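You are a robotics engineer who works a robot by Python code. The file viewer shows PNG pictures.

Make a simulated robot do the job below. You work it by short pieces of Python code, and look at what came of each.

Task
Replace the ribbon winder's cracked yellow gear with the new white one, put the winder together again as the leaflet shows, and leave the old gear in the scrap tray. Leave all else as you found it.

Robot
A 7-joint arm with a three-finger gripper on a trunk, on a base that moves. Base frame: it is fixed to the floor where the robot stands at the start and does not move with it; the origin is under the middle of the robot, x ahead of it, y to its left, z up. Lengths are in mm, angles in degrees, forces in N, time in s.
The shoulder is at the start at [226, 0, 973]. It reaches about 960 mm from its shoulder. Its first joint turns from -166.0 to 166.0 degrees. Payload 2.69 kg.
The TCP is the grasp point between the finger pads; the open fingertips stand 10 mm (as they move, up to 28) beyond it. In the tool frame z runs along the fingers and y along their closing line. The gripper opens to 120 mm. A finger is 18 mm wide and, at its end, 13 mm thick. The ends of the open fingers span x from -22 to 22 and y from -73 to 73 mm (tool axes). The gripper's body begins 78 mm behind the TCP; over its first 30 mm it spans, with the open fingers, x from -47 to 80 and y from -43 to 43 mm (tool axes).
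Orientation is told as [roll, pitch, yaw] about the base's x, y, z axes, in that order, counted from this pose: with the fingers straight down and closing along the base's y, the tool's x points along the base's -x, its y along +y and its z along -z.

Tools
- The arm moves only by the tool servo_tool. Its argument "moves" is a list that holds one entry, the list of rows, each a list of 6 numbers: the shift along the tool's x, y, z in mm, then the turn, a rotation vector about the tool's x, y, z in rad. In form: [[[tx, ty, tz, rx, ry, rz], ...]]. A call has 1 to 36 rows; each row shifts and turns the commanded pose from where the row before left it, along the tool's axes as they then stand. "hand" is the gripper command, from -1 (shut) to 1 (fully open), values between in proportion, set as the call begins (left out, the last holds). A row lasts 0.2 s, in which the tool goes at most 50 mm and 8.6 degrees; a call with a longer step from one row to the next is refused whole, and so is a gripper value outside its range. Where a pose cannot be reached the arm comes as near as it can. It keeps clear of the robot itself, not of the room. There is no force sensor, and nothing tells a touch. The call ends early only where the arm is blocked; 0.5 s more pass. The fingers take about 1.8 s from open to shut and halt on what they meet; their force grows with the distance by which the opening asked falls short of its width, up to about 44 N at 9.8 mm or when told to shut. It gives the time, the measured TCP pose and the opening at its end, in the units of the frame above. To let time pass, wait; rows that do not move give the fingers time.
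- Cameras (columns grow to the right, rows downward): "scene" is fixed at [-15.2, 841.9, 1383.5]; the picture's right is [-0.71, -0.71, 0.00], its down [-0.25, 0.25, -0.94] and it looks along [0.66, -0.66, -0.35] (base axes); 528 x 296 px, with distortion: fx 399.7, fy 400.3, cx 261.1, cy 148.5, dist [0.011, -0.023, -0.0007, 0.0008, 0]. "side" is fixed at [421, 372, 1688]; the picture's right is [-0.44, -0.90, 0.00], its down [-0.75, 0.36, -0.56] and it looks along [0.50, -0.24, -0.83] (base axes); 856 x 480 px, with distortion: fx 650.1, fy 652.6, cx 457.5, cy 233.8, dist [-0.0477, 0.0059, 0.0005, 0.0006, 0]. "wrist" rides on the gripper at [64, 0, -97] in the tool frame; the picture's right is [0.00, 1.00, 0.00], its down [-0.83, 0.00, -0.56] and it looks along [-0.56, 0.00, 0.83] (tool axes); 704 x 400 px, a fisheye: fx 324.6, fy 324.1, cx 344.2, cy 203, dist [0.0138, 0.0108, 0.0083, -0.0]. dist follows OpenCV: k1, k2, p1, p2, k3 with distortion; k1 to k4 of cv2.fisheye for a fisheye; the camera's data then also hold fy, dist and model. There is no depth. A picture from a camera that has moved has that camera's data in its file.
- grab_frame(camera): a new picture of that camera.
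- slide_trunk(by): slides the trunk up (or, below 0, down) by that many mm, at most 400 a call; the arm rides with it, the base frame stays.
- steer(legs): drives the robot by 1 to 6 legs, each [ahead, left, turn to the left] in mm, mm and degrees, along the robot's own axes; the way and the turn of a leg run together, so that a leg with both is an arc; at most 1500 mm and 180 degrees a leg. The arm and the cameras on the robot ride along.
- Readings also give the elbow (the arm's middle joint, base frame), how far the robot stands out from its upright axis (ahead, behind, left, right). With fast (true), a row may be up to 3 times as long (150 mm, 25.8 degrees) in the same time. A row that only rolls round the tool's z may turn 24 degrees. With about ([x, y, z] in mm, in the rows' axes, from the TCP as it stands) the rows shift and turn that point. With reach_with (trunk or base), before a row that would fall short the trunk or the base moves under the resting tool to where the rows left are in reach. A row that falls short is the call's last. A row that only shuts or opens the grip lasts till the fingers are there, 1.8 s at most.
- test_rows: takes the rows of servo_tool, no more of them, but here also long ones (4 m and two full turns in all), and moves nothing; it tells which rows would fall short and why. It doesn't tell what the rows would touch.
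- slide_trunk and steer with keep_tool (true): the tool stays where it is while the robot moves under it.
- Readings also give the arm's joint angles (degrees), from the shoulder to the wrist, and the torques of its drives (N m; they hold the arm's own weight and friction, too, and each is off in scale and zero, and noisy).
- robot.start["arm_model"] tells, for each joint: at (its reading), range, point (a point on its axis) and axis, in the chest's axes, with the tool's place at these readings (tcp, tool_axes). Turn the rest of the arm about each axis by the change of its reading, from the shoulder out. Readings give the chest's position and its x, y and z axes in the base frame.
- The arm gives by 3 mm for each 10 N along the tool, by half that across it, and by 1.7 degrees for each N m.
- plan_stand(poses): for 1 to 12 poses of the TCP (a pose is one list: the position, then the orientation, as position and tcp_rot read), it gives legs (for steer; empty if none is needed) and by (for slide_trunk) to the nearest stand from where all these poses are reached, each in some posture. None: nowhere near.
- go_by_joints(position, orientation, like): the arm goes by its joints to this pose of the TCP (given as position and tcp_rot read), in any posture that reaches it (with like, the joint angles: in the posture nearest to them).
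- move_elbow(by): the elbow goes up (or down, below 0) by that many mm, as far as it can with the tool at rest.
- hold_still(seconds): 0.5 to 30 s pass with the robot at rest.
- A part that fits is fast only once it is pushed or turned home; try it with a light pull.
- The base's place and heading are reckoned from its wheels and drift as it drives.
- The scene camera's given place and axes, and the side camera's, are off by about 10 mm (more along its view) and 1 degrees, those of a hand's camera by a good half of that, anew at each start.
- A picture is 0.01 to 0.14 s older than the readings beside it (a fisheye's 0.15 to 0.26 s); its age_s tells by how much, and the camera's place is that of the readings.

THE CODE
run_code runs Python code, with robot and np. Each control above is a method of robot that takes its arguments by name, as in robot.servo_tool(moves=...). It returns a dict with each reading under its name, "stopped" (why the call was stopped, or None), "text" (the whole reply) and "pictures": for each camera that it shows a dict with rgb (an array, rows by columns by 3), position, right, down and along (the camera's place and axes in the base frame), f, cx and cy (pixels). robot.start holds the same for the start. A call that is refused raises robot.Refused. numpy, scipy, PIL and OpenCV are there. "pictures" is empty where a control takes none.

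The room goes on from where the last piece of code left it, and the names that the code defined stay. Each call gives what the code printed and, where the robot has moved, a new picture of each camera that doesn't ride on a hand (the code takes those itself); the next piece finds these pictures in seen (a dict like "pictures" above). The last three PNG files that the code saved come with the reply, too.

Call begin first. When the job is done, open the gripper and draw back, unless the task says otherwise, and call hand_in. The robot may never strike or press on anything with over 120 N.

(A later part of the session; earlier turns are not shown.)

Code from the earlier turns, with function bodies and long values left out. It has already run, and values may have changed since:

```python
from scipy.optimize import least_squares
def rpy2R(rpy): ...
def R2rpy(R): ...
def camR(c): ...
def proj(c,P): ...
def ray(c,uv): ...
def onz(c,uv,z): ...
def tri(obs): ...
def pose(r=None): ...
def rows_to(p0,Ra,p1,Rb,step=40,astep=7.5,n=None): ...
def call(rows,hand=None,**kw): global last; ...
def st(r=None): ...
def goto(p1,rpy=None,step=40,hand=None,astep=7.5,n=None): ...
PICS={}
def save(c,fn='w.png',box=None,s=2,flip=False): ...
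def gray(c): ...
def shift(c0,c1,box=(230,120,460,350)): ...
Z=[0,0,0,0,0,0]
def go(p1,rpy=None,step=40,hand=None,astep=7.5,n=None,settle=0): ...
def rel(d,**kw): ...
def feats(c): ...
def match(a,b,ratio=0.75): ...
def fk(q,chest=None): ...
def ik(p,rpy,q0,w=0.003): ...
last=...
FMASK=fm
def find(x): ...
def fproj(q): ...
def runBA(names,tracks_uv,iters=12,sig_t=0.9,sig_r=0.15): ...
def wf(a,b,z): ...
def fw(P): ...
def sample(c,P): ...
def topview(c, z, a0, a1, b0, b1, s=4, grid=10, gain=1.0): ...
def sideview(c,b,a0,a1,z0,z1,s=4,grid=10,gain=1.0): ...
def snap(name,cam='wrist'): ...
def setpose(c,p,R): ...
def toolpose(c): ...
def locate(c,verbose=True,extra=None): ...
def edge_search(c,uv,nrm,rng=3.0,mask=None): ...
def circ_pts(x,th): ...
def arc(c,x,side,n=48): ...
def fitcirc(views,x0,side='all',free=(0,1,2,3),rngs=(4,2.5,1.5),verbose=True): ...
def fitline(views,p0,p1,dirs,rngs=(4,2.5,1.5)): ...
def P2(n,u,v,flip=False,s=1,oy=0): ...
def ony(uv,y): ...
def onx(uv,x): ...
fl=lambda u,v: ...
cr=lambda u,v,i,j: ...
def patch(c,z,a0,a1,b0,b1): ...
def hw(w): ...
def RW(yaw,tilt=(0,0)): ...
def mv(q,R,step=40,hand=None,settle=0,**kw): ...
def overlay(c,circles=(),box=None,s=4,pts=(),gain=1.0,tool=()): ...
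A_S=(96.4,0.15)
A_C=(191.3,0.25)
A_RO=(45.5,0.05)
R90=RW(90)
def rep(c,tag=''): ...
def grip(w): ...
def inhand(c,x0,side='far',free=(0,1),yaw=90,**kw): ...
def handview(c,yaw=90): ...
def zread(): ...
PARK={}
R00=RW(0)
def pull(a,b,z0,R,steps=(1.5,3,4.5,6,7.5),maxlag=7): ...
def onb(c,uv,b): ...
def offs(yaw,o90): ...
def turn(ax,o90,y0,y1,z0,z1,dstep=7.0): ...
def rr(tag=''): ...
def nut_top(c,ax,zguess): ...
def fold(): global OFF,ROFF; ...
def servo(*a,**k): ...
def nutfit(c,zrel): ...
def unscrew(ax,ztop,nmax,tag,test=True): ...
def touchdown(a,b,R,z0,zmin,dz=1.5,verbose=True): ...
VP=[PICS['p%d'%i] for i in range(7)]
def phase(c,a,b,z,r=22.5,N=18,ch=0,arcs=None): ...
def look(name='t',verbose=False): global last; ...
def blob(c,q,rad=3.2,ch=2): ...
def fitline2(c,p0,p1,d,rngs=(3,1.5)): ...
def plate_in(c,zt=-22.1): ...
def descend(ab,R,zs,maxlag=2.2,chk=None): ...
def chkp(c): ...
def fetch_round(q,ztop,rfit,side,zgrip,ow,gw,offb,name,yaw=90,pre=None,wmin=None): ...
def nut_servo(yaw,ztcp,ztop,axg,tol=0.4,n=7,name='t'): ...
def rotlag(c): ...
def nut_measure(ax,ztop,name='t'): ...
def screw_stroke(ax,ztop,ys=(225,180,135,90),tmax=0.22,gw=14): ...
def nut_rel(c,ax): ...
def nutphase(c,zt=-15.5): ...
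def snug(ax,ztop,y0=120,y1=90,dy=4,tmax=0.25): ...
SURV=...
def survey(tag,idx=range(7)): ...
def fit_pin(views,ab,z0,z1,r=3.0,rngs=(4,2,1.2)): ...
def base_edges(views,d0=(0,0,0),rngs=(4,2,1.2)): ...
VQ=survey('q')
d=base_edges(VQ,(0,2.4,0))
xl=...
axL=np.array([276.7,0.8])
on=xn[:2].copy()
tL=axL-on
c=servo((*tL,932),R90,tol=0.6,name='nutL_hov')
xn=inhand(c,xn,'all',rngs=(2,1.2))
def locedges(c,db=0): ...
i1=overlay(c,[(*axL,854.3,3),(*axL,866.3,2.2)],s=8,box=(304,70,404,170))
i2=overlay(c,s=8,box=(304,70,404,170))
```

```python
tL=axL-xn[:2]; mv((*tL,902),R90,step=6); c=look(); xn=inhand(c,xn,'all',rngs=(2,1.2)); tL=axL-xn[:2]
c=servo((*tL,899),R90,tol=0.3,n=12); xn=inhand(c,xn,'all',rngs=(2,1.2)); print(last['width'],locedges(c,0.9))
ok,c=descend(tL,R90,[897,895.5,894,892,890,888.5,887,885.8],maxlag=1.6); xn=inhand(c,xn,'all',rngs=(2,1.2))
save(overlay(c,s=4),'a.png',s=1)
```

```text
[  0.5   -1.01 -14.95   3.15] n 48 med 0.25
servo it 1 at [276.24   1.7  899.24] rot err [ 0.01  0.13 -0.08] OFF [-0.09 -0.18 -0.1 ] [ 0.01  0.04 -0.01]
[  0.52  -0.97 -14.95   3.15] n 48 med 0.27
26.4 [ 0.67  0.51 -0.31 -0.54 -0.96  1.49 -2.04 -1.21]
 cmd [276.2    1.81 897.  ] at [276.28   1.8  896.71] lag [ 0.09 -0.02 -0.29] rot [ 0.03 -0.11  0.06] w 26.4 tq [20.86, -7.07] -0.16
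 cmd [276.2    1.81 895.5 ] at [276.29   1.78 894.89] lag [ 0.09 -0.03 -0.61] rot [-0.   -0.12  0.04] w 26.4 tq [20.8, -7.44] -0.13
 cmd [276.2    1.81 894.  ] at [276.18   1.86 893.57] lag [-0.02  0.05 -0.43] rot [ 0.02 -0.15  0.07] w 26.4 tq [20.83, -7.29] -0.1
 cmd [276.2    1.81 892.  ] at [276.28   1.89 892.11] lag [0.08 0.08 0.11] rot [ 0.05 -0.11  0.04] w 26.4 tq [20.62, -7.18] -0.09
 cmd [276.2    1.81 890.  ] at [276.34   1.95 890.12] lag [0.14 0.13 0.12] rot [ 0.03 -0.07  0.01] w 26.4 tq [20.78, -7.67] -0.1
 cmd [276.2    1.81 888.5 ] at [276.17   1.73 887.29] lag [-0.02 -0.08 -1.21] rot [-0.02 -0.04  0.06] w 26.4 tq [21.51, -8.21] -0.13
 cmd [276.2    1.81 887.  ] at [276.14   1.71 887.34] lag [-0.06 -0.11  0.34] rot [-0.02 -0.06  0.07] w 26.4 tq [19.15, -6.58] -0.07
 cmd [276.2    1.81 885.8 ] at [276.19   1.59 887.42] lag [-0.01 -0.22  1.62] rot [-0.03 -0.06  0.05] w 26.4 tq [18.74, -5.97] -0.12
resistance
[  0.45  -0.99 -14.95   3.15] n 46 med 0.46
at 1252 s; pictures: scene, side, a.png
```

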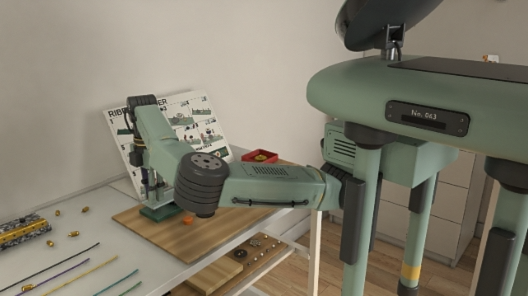

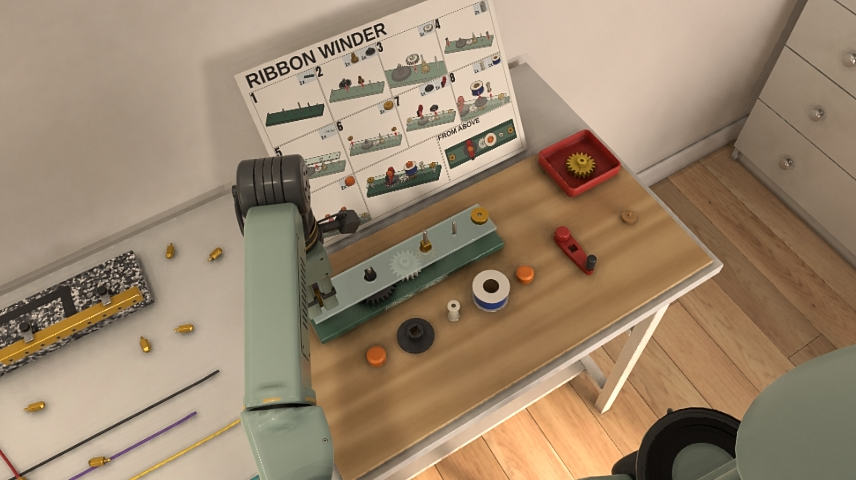

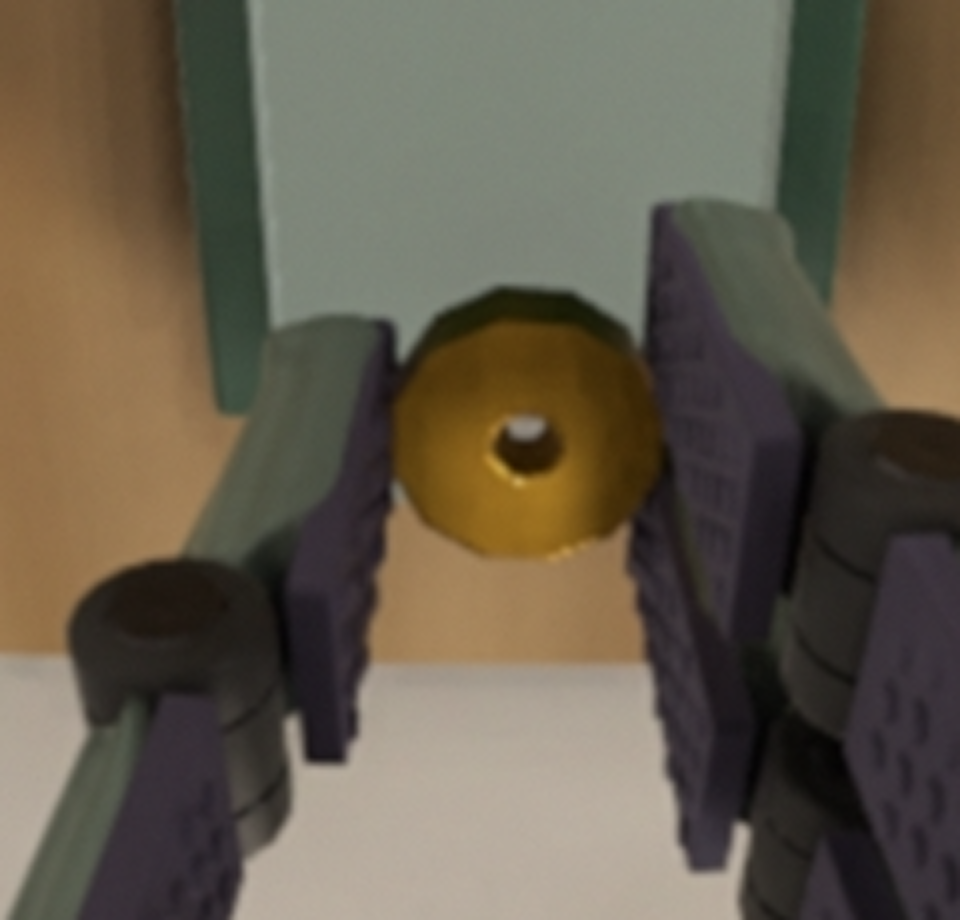

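```python
def nut_meas(c,zrel):
    a,b=nutfit(c,zrel); return (a[:2]+b[:2])/2-(0.15,0.1)
def nut_servo(yaw,ztcp,ztop,axg,tol=0.4,n=7,name='t'):
    R=RW(yaw); o=offs(yaw,(0.0,-0.9)); ax=np.array(axg,float)
    for i in range(n):
        if i: mv((*(ax-o),ztcp+1.5),R)
        mv((*(ax-o),ztcp),R); c=look(name); z=0.5*(c['loc'][0][2]+c['prior'][0][2])
        x=nut_meas(c,ztop-z); e=offs(yaw,(x[0],x[1]+0.9))
        if np.hypot(*e)<tol: break
        if i<n-1: ax=ax+e*(0.8 if np.hypot(*e)>1 else 0.5)
    return ax+e*0.5,c,x,z
turn(axL,(0.45,-1.0),90,30,886.8,886.6,dstep=5); c=look(); rep(c); print(nutphase(c,-15))
grip(34); turn(axL,(0,-0.9),30,90,886.6,887.6); ztL=872.15
for k in range(4):
    c=servo((axL[0],axL[1]+0.9,ztL+15.6),R90,tol=0.7,verbose=False); x=nut_meas(c,ztL-c['loc'][0][2]); print('nut at',fw(c['loc'][0])[:2]+x,'top',round(nut_top(c,axL,ztL),2),'edges',locedges(c,0.9)[:4])
    tight,y,a2,zc=screw_stroke(axL,ztL,ys=(210,150,90),tmax=0.15); grip(34); ztL-=0.62
    if tight: break
save(overlay(look(),s=4),'a.png',s=1)
```

```text
cmd [275.61   0.91 886.6 ] at [275.91   0.61 887.37] lag [ 0.3  -0.3   0.77] rot [ 0.03 -0.09 -0.46] w 26.4 tq [19.56, -6.2] -0.07
-10.3
nut at [277.1    0.87] top 872.93 edges [ 0.74  0.59 -0.22 -0.38]
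ax [276.58   0.9 ] inhand [ 0.23 -1.11] [(270, -10.2), (210, -0.11, -0.3, 26.5, -10.8), (150, -0.11, -0.21, 26.5, -9.7), (90, -0.13, -0.2, 26.5, -10.1)]
nut at [277.18   0.83] top 872.54 edges [ 0.61  0.36  0.78 -1.04]
ax [276.52   0.82] inhand [ 0.36 -0.94] [(270, -11.0), (210, -0.06, 0.09, 26.4, -10.5), (150, -0.07, -0.02, 26.4, -10.3), (90, -0.09, -0.1, 26.4, -9.7)]
nut at [276.97   1.32] top 871.8 edges [ 1.    0.81  1.3  -0.42]
ax [276.28   0.88] inhand [ 0.05 -0.67] [(270, -11.5), (210, -0.06, -0.24, 26.4, -11.7), (150, -0.1, 0.2, 26.4, -12.2), (90, -0.03, -0.1, 26.4, -11.7)]
nut at [276.84   1.52] top 870.93 edges [1.13 1.01 0.22 0.08]
ax [276.13   1.63] inhand [-0.09 -1.1 ] [(270, -11.9), (210, -0.11, 0.04, 26.5, -11.5), (150, -0.09, 0.09, 26.5, -10.0), (90, -0.09, 0.03, 26.5, -10.0)]
at 1342 s; pictures: scene, side, a.png
```

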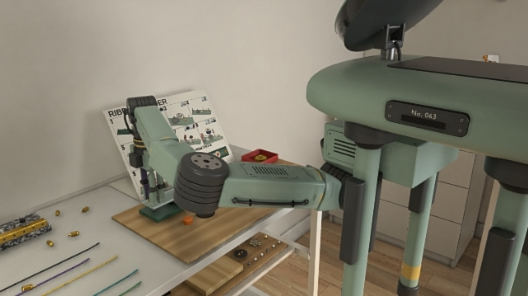

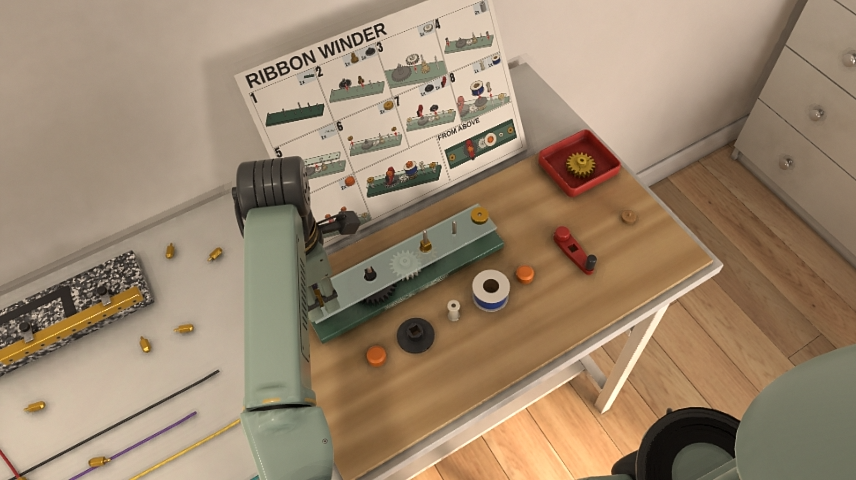

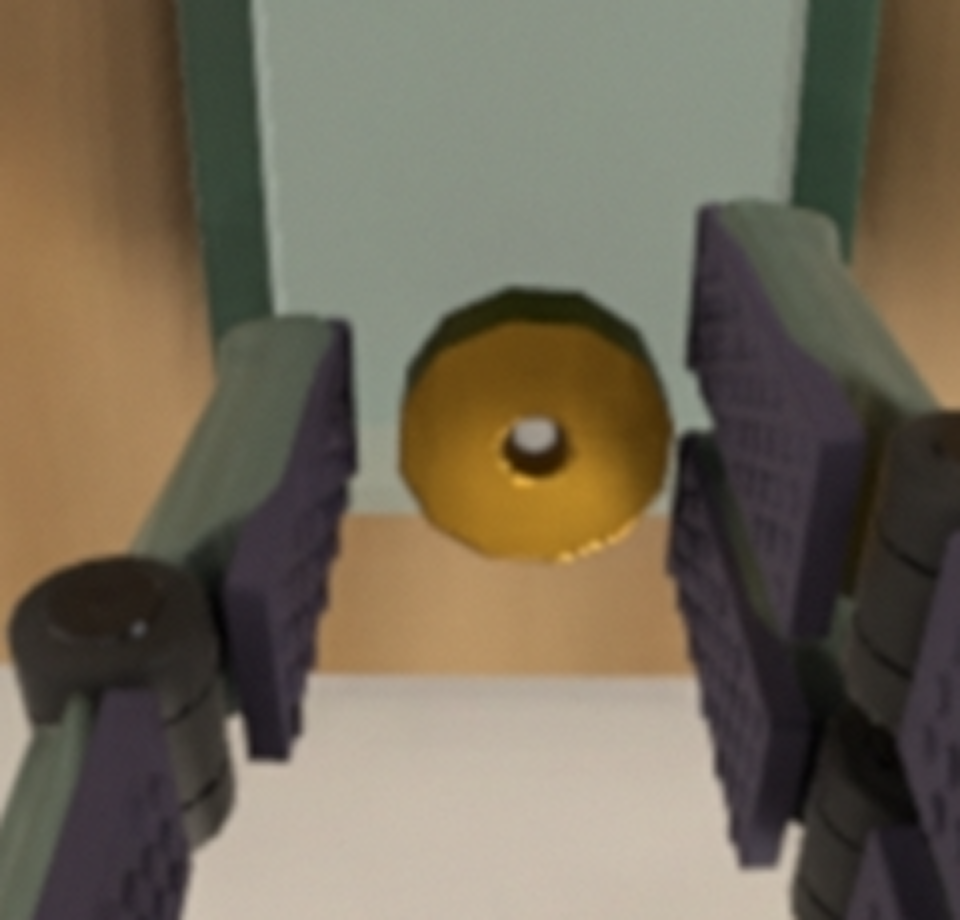

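```python
def nutL_rel(c,ax,ztop=868.3):
    a=fitcirc([c],(ax[0],ax[1],ztop,13.1),'far',free=(0,1),rngs=(3,1.5),verbose=False); b=fitcirc([c],(ax[0],ax[1],ztop-10.7,13.1),'near',free=(0,1),rngs=(3,1.5),verbose=False)
    m=(a+b)[:2]/2; p=fw(onz(c,blob(c,(m[0]-1,m[1],ztop),rad=2.6),ztop)); return m,round(float(m[0]-p[0]),2)
print('orig L',nutL_rel(PICS['nutL_pre'],(276.7,0.3)),'orig R',nutL_rel(PICS['nutR_pre'],(-0.3,0.1)),'half turn up R',nutL_rel(PICS['nutR_2'],(-0.3,0.1)),'R now',nutL_rel(PICS['nR_chk3'],(-0.2,2.4)))
axL=np.array([276.8,1.5])
for k in range(3):
    c=servo((axL[0],axL[1]+0.9,ztL+15.6),R90,tol=0.7,verbose=False); m,d=nutL_rel(c,axL); print('nut',m,d)
    tight,y,a2,zc=screw_stroke(axL,ztL,ys=(210,150,90) if k<2 else range(250,89,-20),tmax=0.15); grip(34); ztL-=0.62
    if tight: break
turn(a2,(0,-0.9),y,90,zc,zc+1); c=servo((axL[0],axL[1]+0.9,886.3),R90,tol=0.7,verbose=False); print(nutL_rel(c,axL),ztL)
save(overlay(c,s=4),'a.png',s=1)
```

```text
orig L (array([276.95,   0.43]), 1.0) orig R (array([-0.34,  0.28]), 0.92) half turn up R (array([0.06, 0.21]), 1.18) R now (array([-0.03,  2.64]), 0.91)
nut [277.81   1.14] 1.63
ax [276.4    1.54] inhand [-0.32 -0.97] [(270, -10.4), (210, -0.08, 0.28, 26.9, -10.1), (150, -0.12, 0.16, 26.4, -10.4), (90, -0.13, 0.11, 26.4, -9.4)]
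nut [277.72   2.04] 1.77
ax [276.14   1.79] inhand [ 0.12 -0.93] [(270, -11.1), (210, -0.08, -0.32, 26.2, -11.0), (150, -0.1, -0.08, 26.2, -11.1), (90, -0.15, 0.09, 26.2, -10.6)]
nut [277.2    2.31] 1.53
ax [275.89   2.6 ] inhand [ 0.04 -1.04] [(270, -10.5), (250, -0.05, -0.18, 26.5, -10.3), (230, -0.08, -0.14, 26.5, -11.0), (210, -0.05, 0.04, 26.5, -11.0), (190, -0.08, -0.05, 26.5, -11.4), (170, -0.13, 0.11, 26.5, -10.7), (150, -0.16, 0.25, 26.5, -9.9), (130, -0.1, -0.07, 26.5, -9.9), (110, -0.11, -0.01, 26.5, -9.3), (90, -0.14, 0.08, 26.5, -9.2)]
(array([276.86,   2.67]), 1.2) 867.81
at 1429 s; pictures: scene, side, a.png
```

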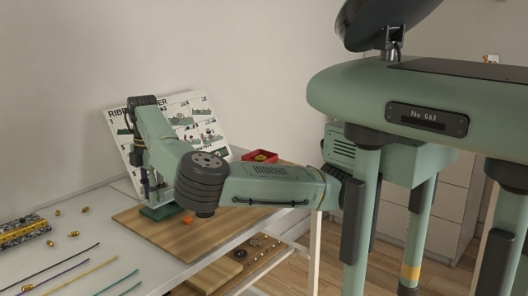

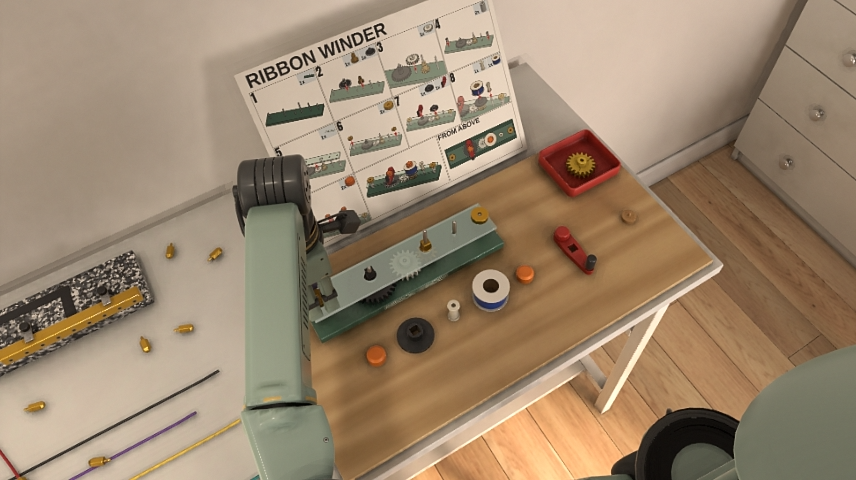

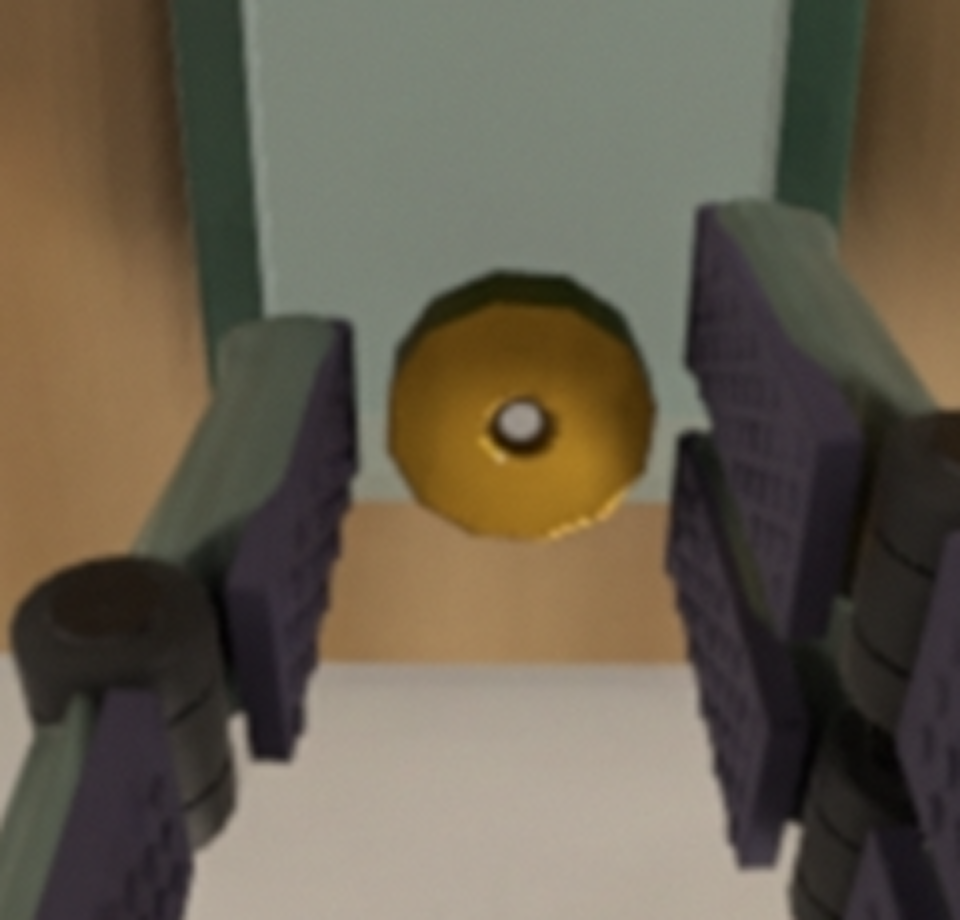

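```python
axL=np.array([276.6,2.6]); ztL=868.7
tight,y,a2,zc=screw_stroke(axL,ztL,ys=range(255,89,-15),tmax=0.17); grip(34); print(tight,y)
turn(a2,(0,-0.9),y,90,zc,zc+1); c=servo((axL[0],axL[1]+0.9,886.3),R90,tol=0.7,verbose=False); print(nutL_rel(c,axL))
```

```text
ax [276.47   2.49] inhand [ 0.25 -0.67] [(270, -9.8), (255, -0.11, -0.03, 26.4, -10.0), (240, -0.05, 0.06, 26.4, -9.6), (225, -0.07, 0.12, 26.4, -10.1), (210, -0.02, 0.06, 26.4, -9.8), (195, -0.09, 0.21, 26.4, -9.9), (180, -0.03, 0.02, 26.4, -9.9), (165, -0.11, 0.03, 26.4, -9.7), (150, -0.07, 0.17, 26.4, -10.0), (135, -0.03, 0.13, 26.4, -9.7), (120, 0.01, 0.11, 26.4, -9.8), (105, -0.07, 0.18, 26.4, -10.1), (90, -0.01, 0.16, 26.4, -10.1)]
False 90
(array([276.55,   3.14]), 1.06)
at 1458 s; pictures: scene, side
```

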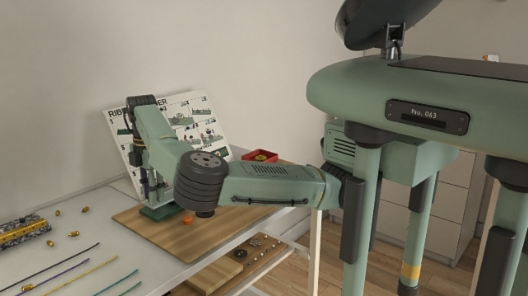

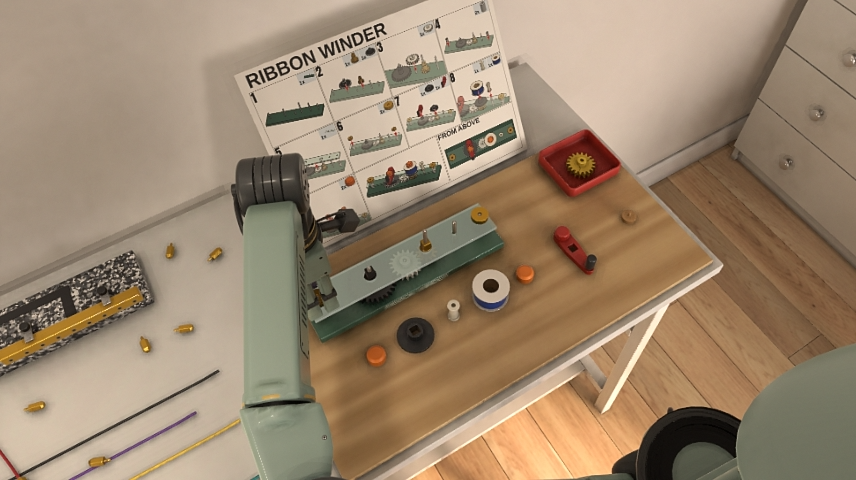

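```python
axL=np.array([276.5,3.1]); y,a2=snug(axL,868.2,y0=186,y1=90,dy=8,tmax=0.17)
grip(34); turn(a2,(0,-0.9),y,90,883.7,886); c=servo((axL[0],axL[1]+0.9,886.3),R90,tol=0.7,verbose=False,name='nL_chk'); print(nutL_rel(c,axL))
mv((axL[0],4,900),R90,step=8); mv((250,0,940),R90); call([Z],hand=1)
VQ=survey('r',[2,1,0,6,5,4,3]); mv((200,0,945),R00)
d=base_edges(VQ,(0,2.5,3)); print('new',d)
PIN={}
for n,ab,z0,z1 in [('roller',A_RO,858,880),('spool',A_S,875,894),('crank',A_C,869,873)]:
    s=d[0][1]+(d[0][2]-d[0][1])*ab[0]/277
    PIN[n]=fit_pin(VQ,(ab[0]+d[0][0],ab[1]+s),z0,z1); print(n,PIN[n])
save(np.vstack([np.hstack([topview(PICS[n],868,a-20,a+20,-18,22,s=11,grid=5,gain=g) for n,a,g in L]) for L in ([('r5',96,1.3),('r1',96,1.3),('r4',191,2.2)],[('r2',191,2.2),('r3',276,1.2),('r6',0,1.2)])]),'a.png',s=1)
```

```text
186 -0.16 -5.7 26.2
178 tq 0.01 lag 0.67 phase -5.8 26.2
170 tq -0.04 lag 0.39 phase -6.0 26.2
162 tq -0.01 lag 0.73 phase -5.9 26.2
154 tq 0.05 lag 0.7 phase -6.0 26.2
146 tq 0.03 lag 0.43 phase -5.8 26.2
138 tq 0.08 lag 0.59 phase -6.1 26.2
(array([276.59,   3.34]), 0.89)
new (array([0.22, 2.79, 3.2 ]), 159, 0.33)
roller (array([45.28,  3.1 ,  2.92]), 83, 0.08)
spool (array([96.37,  3.11,  2.94]), 92, 0.14)
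crank (array([191.46,   3.32,   3.08]), 85, 0.09)
at 1503 s; pictures: scene, side, a.png
```

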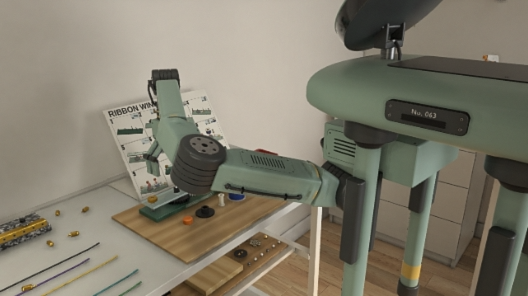

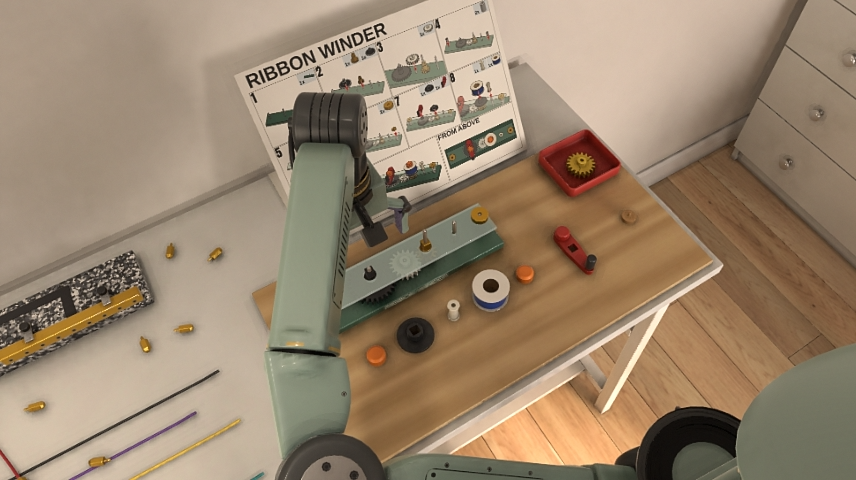

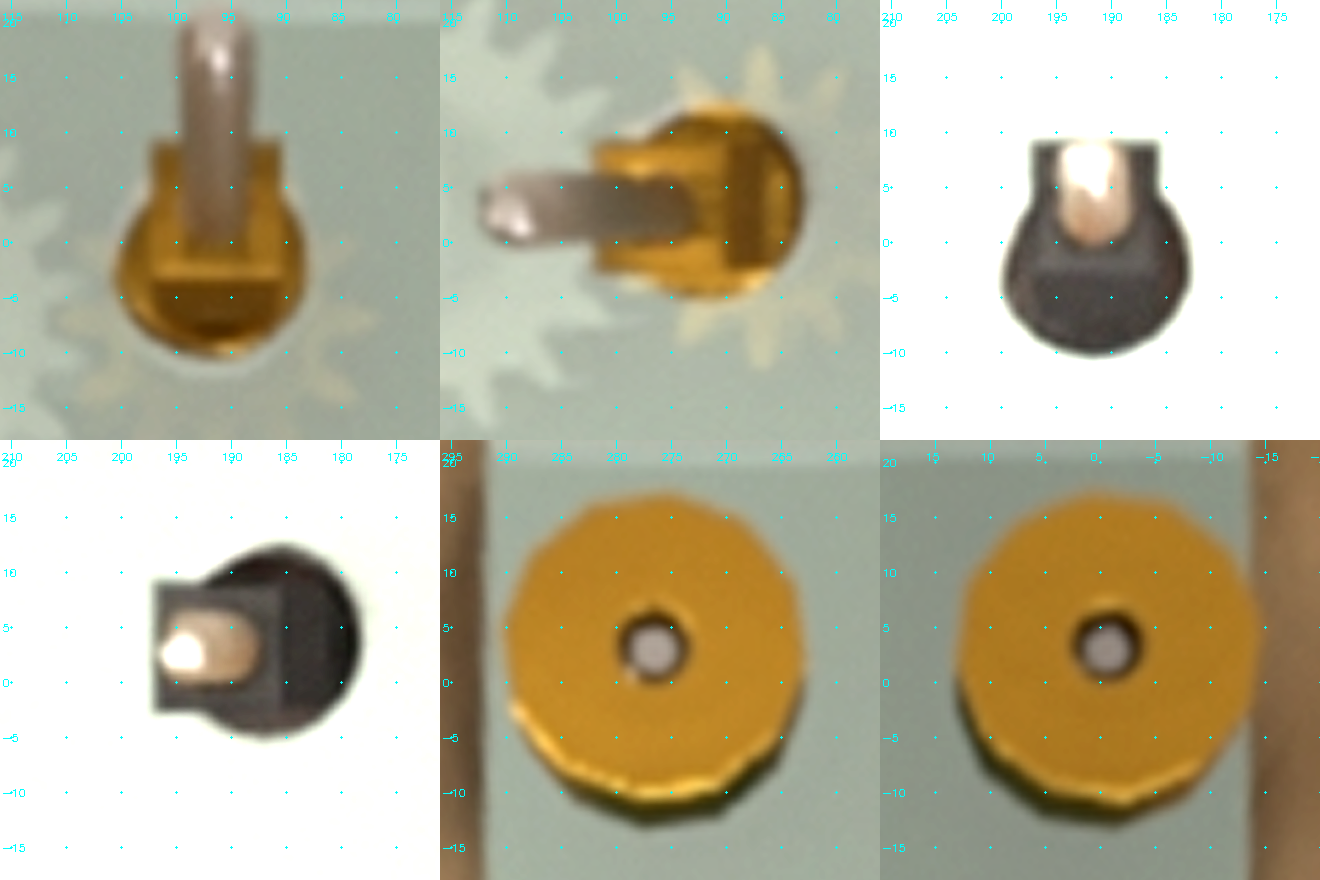

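```python
P_S=np.array([96.05,3.15]); P_RO=np.array([45.15,3.1]); P_C=np.array([191.46,3.3])
def platter_in(c,zb=-32.72):
    h=handview(c); x=fitcirc([h],(0.1,-0.55,zb,27.8),'near',free=(0,1),rngs=(3,1.5),verbose=False); zt=zb+18.2
    e=fitline2(h,(x[0]-6.2,x[1]-5,zt),(x[0]-6.2,x[1]+5,zt),(1,0,0),rngs=(2.5,1.2))
    print('disc',x[:2],'near edge',e,'angle',round(float(np.degrees((e[1]-e[0])/10)),2)); return x,e
for n in ('platter_g','platter_up','platter_rel'): print(n,end=' '); platter_in(PICS[n])
q=PARK['platter']; mv((q[0],q[1]+0.6,945),R90,hand=hw(36)); mv((q[0],q[1]+0.6,870),R90,step=20); c=servo((q[0],q[1]+0.6,868),R90,tol=1,verbose=False)
x=fitcirc([c],(q[0],q[1],810.6,27.8),'near',free=(0,1),rngs=(4,1.5)); t=x[:2]+(-0.1,0.55)
mv((*t,848),R90,step=8); c=servo((*t,843.6),R90,tol=0.5); x,e=platter_in(c,810.6-c['loc'][0][2])
grip(27); print(grip(13)); c=look('platter_g2'); rep(c); zp2=c['loc'][0][2]; platter_in(c,810.6-zp2)
for dz,s in ((3,1),(15,4),(110,10)):
    mv((*t,zp2+dz),R90,step=s); c=look('platter_up2'); print(last['width'],end=' '); xp,e=platter_in(c,810.6-zp2)
    if last['width']<21: break
save(overlay(c,s=4,gain=1.6),'a.png',s=1)
```

```text
platter_g disc [ 0.11 -0.55] near edge [-0.   0.2] angle 1.18
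platter_up disc [ 0.16 -0.61] near edge [-0.04  0.04] angle 0.47
platter_rel disc [ 0.28 -0.53] near edge [0.65 0.78] angle 0.74
[174.75 -99.05 810.6   27.8 ] n 24 med 0.19
servo it 0 at [174.49 -98.39 843.05] rot err [-0.17  0.04  0.21] OFF [0. 0. 0.] [0. 0. 0.]
disc [ 0.59 -0.99] near edge [0.86 0.89] angle 0.2
22.5
 cmd [174.65 -98.5  843.6 ] at [174.48 -98.29 843.09] lag [-0.17  0.21 -0.51] rot [ 0.17 -0.05 -0.21] w 22.5 tq [15.18, -6.38] -0.09
disc [ 0.49 -0.64] near edge [0.48 0.89] angle 2.34
22.5 disc [ 0.48 -0.63] near edge [0.33 0.49] angle 0.9
22.5 disc [ 0.56 -0.7 ] near edge [0.18 0.33] angle 0.86
22.5 disc [ 0.64 -0.58] near edge [0.06 0.14] angle 0.41
at 1519 s; pictures: scene, side, a.png
```

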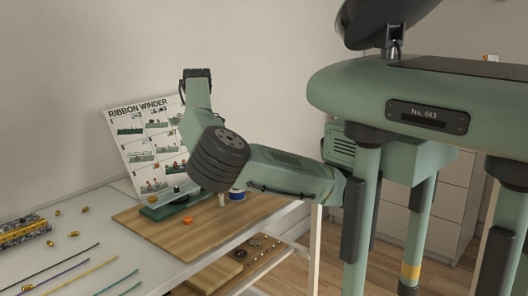

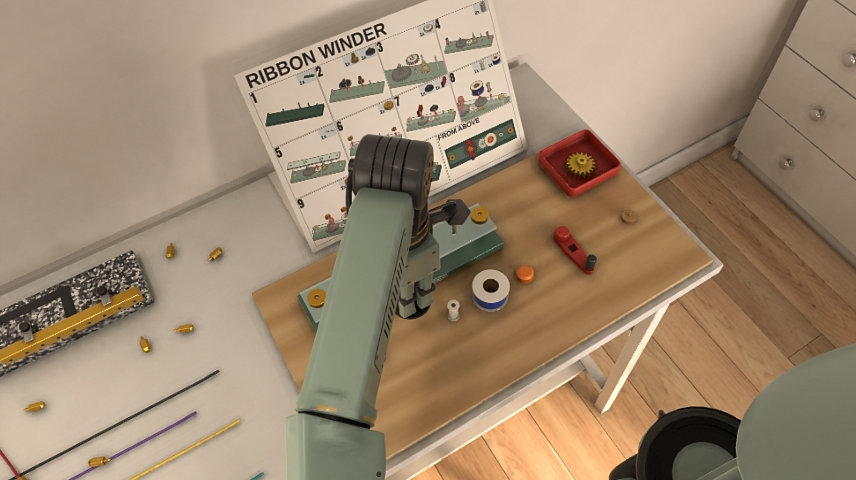

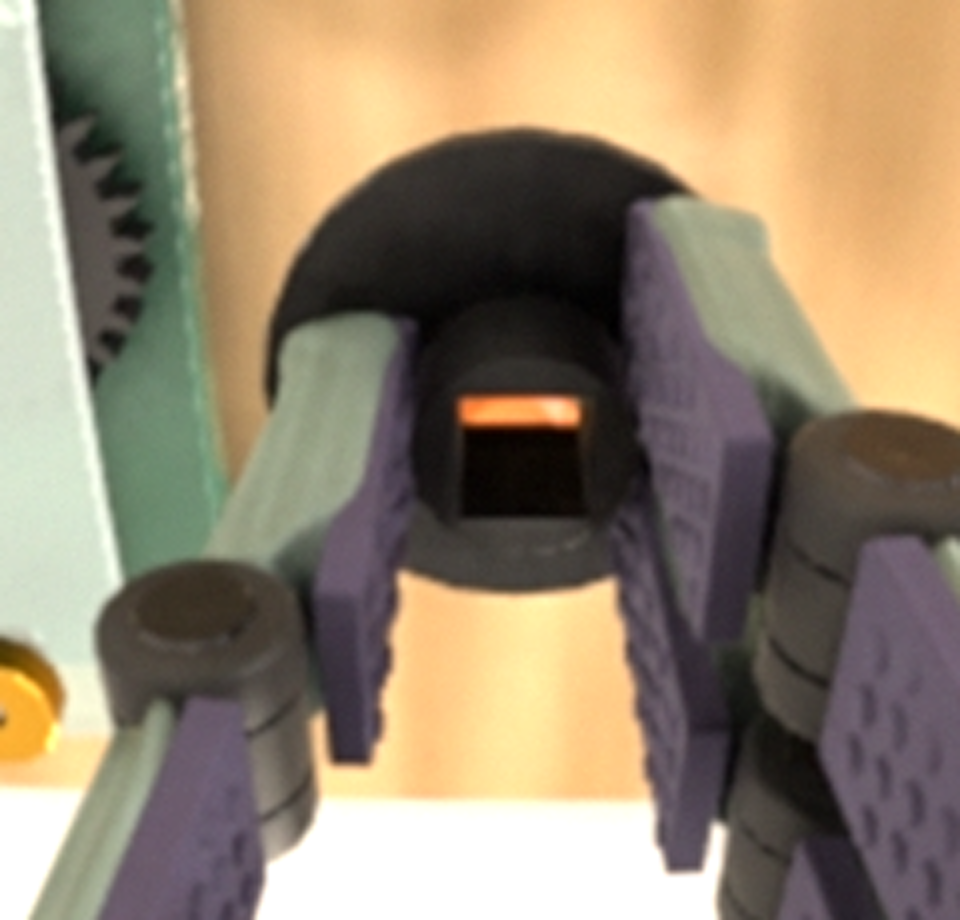

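```python
Rq=RW(89.9); tq=np.array([95.7,3.72])
mv((*tq,955),Rq,step=15); mv((*tq,938),Rq,step=8); c=servo((*tq,935),Rq,tol=0.6); xp,e=platter_in(c,810.6-zp2)
tq=np.array([96.2,3.12])-xp[:2]
mv((*tq,906),Rq,step=5); c=servo((*tq,903),Rq,tol=0.25,n=12); platter_in(c,810.6-zp2)
ok,c=descend(tq,Rq,[901,899.5,898,895,892,889.5,888,886.8],maxlag=1.8); platter_in(c,810.6-zp2)
save(overlay(c,s=4,gain=1.6),'a.png',s=1)
```

```text
servo it 2 at [ 95.42   4.05 934.85] rot err [-0.1   0.02  0.06] OFF [-0.52  0.52  0.3 ] [-0.08  0.01  0.03]
disc [ 0.63 -0.6 ] near edge [0.04 0.11] angle 0.4
servo it 2 at [ 95.66   3.88 903.02] rot err [-0.13  0.01 -0.  ] OFF [-0.28  0.08  0.3 ] [-0.08  0.02  0.02]
disc [ 0.6  -0.59] near edge [0.58 0.74] angle 0.97
 cmd [ 95.57   3.72 901.  ] at [ 95.66   3.89 901.33] lag [0.09 0.17 0.33] rot [ 0.15 -0.03 -0.01] w 22.5 tq [18.25, -7.0] -0.12
 cmd [ 95.57   3.72 899.5 ] at [ 95.69   3.88 899.72] lag [0.12 0.16 0.22] rot [ 0.15 -0.04 -0.01] w 22.5 tq [17.81, -6.73] -0.1
 cmd [ 95.57   3.72 898.  ] at [ 95.74   3.83 898.23] lag [0.17 0.1  0.23] rot [ 0.16 -0.01 -0.03] w 22.5 tq [18.19, -6.98] -0.13
 cmd [ 95.57   3.72 895.  ] at [ 95.82   3.93 894.93] lag [ 0.25  0.21 -0.07] rot [ 0.12 -0.03 -0.02] w 22.5 tq [18.33, -7.0] -0.08
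 cmd [ 95.57   3.72 892.  ] at [ 95.86   3.99 891.81] lag [ 0.29  0.27 -0.19] rot [ 0.14 -0.01 -0.02] w 22.5 tq [18.63, -7.1] -0.1
 cmd [ 95.57   3.72 889.5 ] at [ 95.81   3.98 889.23] lag [ 0.24  0.26 -0.27] rot [ 0.11 -0.05 -0.02] w 22.5 tq [18.46, -7.24] -0.1
 cmd [ 95.57   3.72 888.  ] at [ 95.86   3.94 888.16] lag [0.29 0.21 0.16] rot [ 0.14 -0.05 -0.04] w 22.5 tq [18.41, -6.8] -0.13
 cmd [ 95.57   3.72 886.8 ] at [ 95.99   4.07 888.29] lag [0.41 0.34 1.49] rot [-0.15  0.17 -0.02] w 22.5 tq [17.37, -5.92] -0.12
disc [ 0.62 -0.51] near edge [0.16 0.18] angle 0.09
at 1540 s; pictures: scene, side, a.png
```

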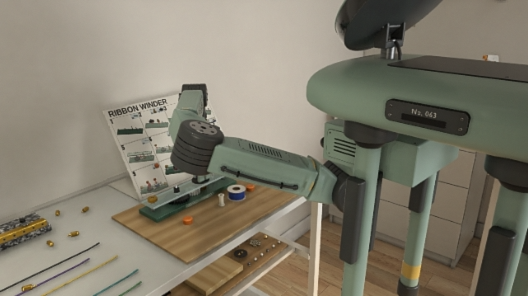

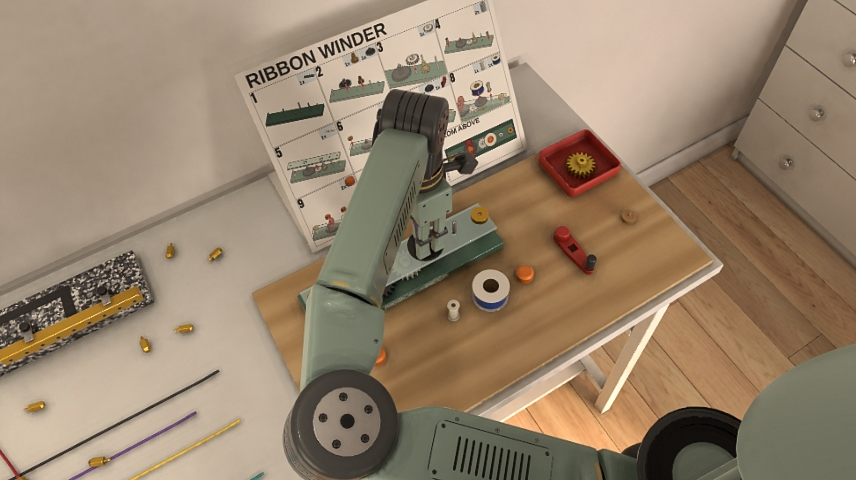

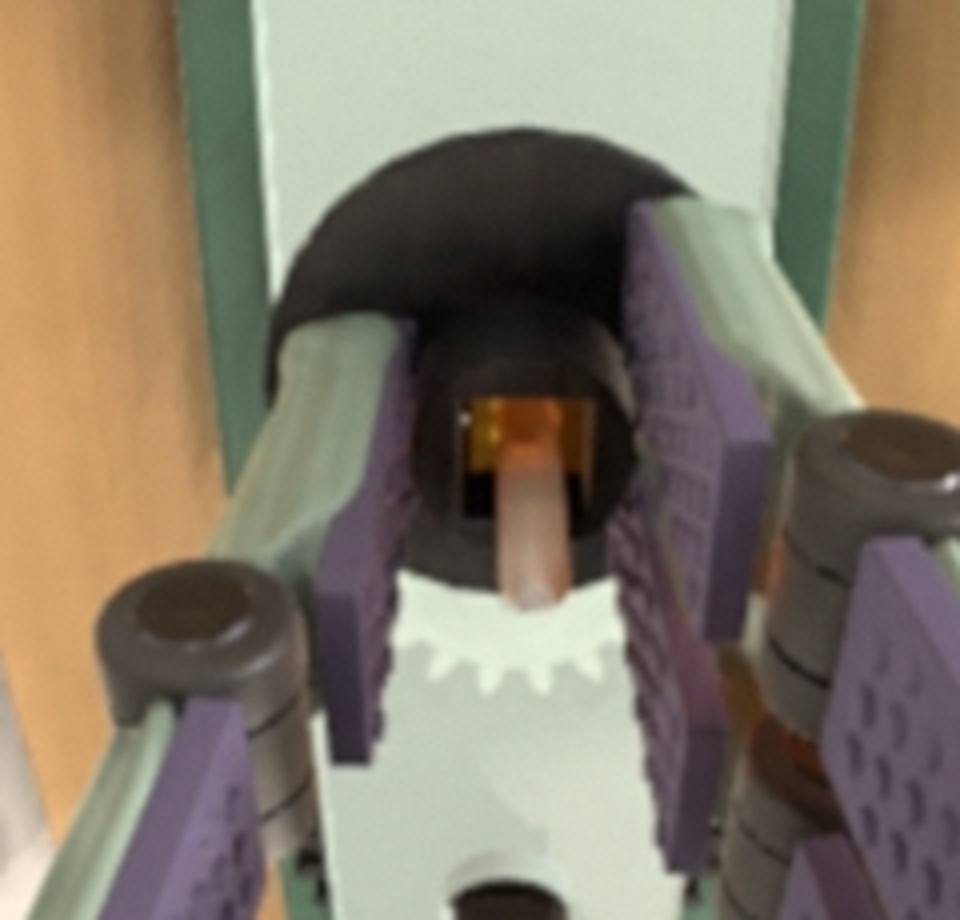

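```python
print(PARK, tq)
r=mv((*tq,888.2),Rq)
grip(24); grip(36)
c=look('pl_rel'); rep(c)
save(c['rgb'],'a.png',s=2)
```

```text
{'capS': array([ -18.97, -100.97,  822.29]), 'capC': array([ 240.48, -100.81,  821.55]), 'spool': array([  44.73, -100.29,  838.83]), 'roller': array([ 109.61, -101.41,  845.43]), 'crank': array([-110.01,  -88.05,  839.44]), 'platter': array([175.09, -99.59, 809.37]), 'nutR': array([-65.23, -16.37, 825.03]), 'nutL': array([-66.42,  45.41, 830.32]), 'plate': array([ 138.17, -177.53,  838.7 ])} [95.57  3.72]
 cmd [ 95.57   3.72 888.2 ] at [ 95.94   4.   888.23] lag [0.37 0.28 0.03] rot [-0.18  0.25 -0.01] w 35.8 tq [18.32, -6.42] -0.13
at 1544 s; pictures: scene, side, a.png
```

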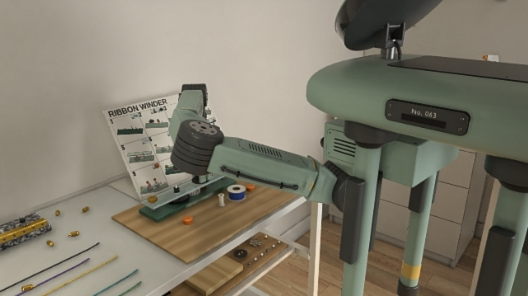

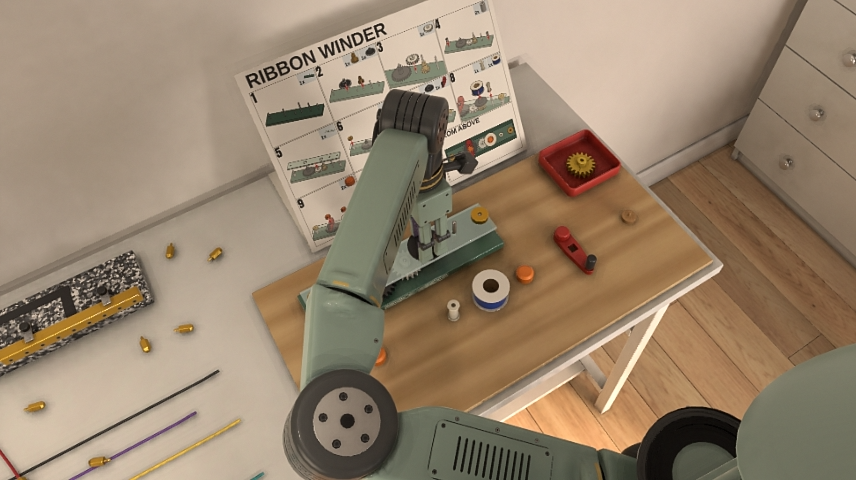

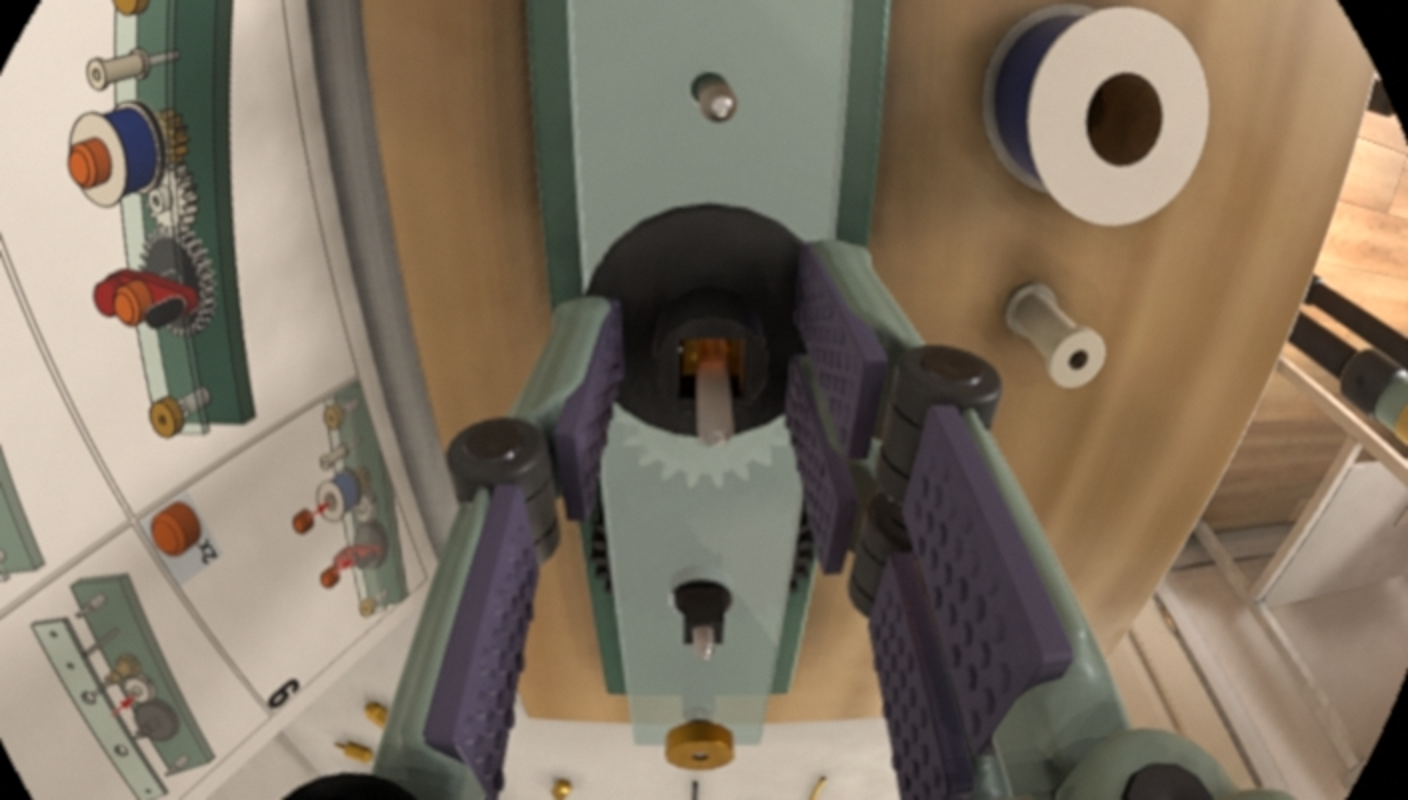

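```python
mv((*tq,900),Rq,step=6); mv((*tq,955),Rq,step=15)
c=look('pl_up'); rep(c)
print(list(PICS.keys())[-200:])
save(np.vstack([np.hstack([PICS['crank_g']['rgb'],PICS['crank_up']['rgb']]),np.hstack([PICS['crank_rel']['rgb'],c['rgb']])]),'a.png',s=1)
```

```text
cmd [ 95.57   3.72 955.  ] at [ 95.3    3.96 954.71] lag [-0.27  0.24 -0.29] rot [-0.18  0.23 -0.04] w 35.8 tq [17.72, -6.53] -0.07
['l0', 'l1', 'l2', 't0', 't', 'l3', 'l4', 'l5', 'k0', 'k1', 'k2', 'k3', 'k4', 'k5', 'k6', 'k7', 'k8', 'k9', 'k10', 'k11', 'k12', 'k13', 'k14', 'k15', 'k16', 'k17', 'k18', 's0', 's1', 'g0.20', 'g-0.10', 'g-0.40', 'g-0.60', 'g-0.75', 'g-1.00', 'capS_pre', 'capS_g', 'capS_up', 'capS_rel', 'capC_pre', 'capC_g', 'capC_up', 'capC_rel', 'pinS1', 'spool_pre', 'spool_g', 'spool_rel', 'pl1', 'pl2', 'roller_pre', 'roller_g', 'roller_up', 'roller_rel', 'cr1', 'cr2', 'crank_pre', 'crank_g', 'crank_up', 'crank_rel', 'pl3', 'platter_pre', 'platter_g', 'platter_up', 'platter_rel', 'nutlow', 'nutR1', 'nutR_pre', 'nutR_g', 'side0', 'sd', 'nutR_2', 'nutR_up', 'nutR_rel', 'nutL1', 'nutL_pre', 'nutL_up', 'nutL_rel', 'p0', 'p1', 'p2', 'p3', 'p4', 'p5', 'p6', 'plate_pre', 'plate_g', 'plate_879', 'plate_882', 'plate_886', 'plate_891', 'plate_897', 'plate_905', 'plate_913', 'plate_922', 'plate_932', 'plate_945', 'plate_down', 'plate_rel', 'y0', 'y1', 'y2', 'y3', 'y4', 'yg_pre', 'yg_g', 'yg_up', 'tray1', 'tray2', 'w0', 'w1', 'w2', 'wlow', 'wg_pre', 'wg_g', 'wg_up', 'wg_hover', 'z0', 'z1', 'z2', 'z3', 'z4', 'plate_pre2', 'plate_g2', 'plate_h', 'nutR_pre2', 'nutR_g2', 'nutR_up2', 'nutR_hov', 'nutR_lost', 'nutR_l2', 'nutR_l6', 'nutR_l20', 'nutR_up3', 'n1', 'n2', 'scr', 'nR_chk', 'nR_chk2', 'nR_chk3', 'q0', 'q1', 'q2', 'q3', 'q4', 'q5', 'q6', 'nutL_pre2', 'nutL_g2', 'nutL_l2', 'nutL_l6', 'nutL_l20', 'nutL_up2',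 'nutL_hov', 'nL_chk', 'r2', 'r1', 'r0', 'r6', 'r5', 'r4', 'r3', 'platter_g2', 'platter_up2', 'pl_rel', 'pl_up']
at 1546 s; pictures: scene, side, a.png
```

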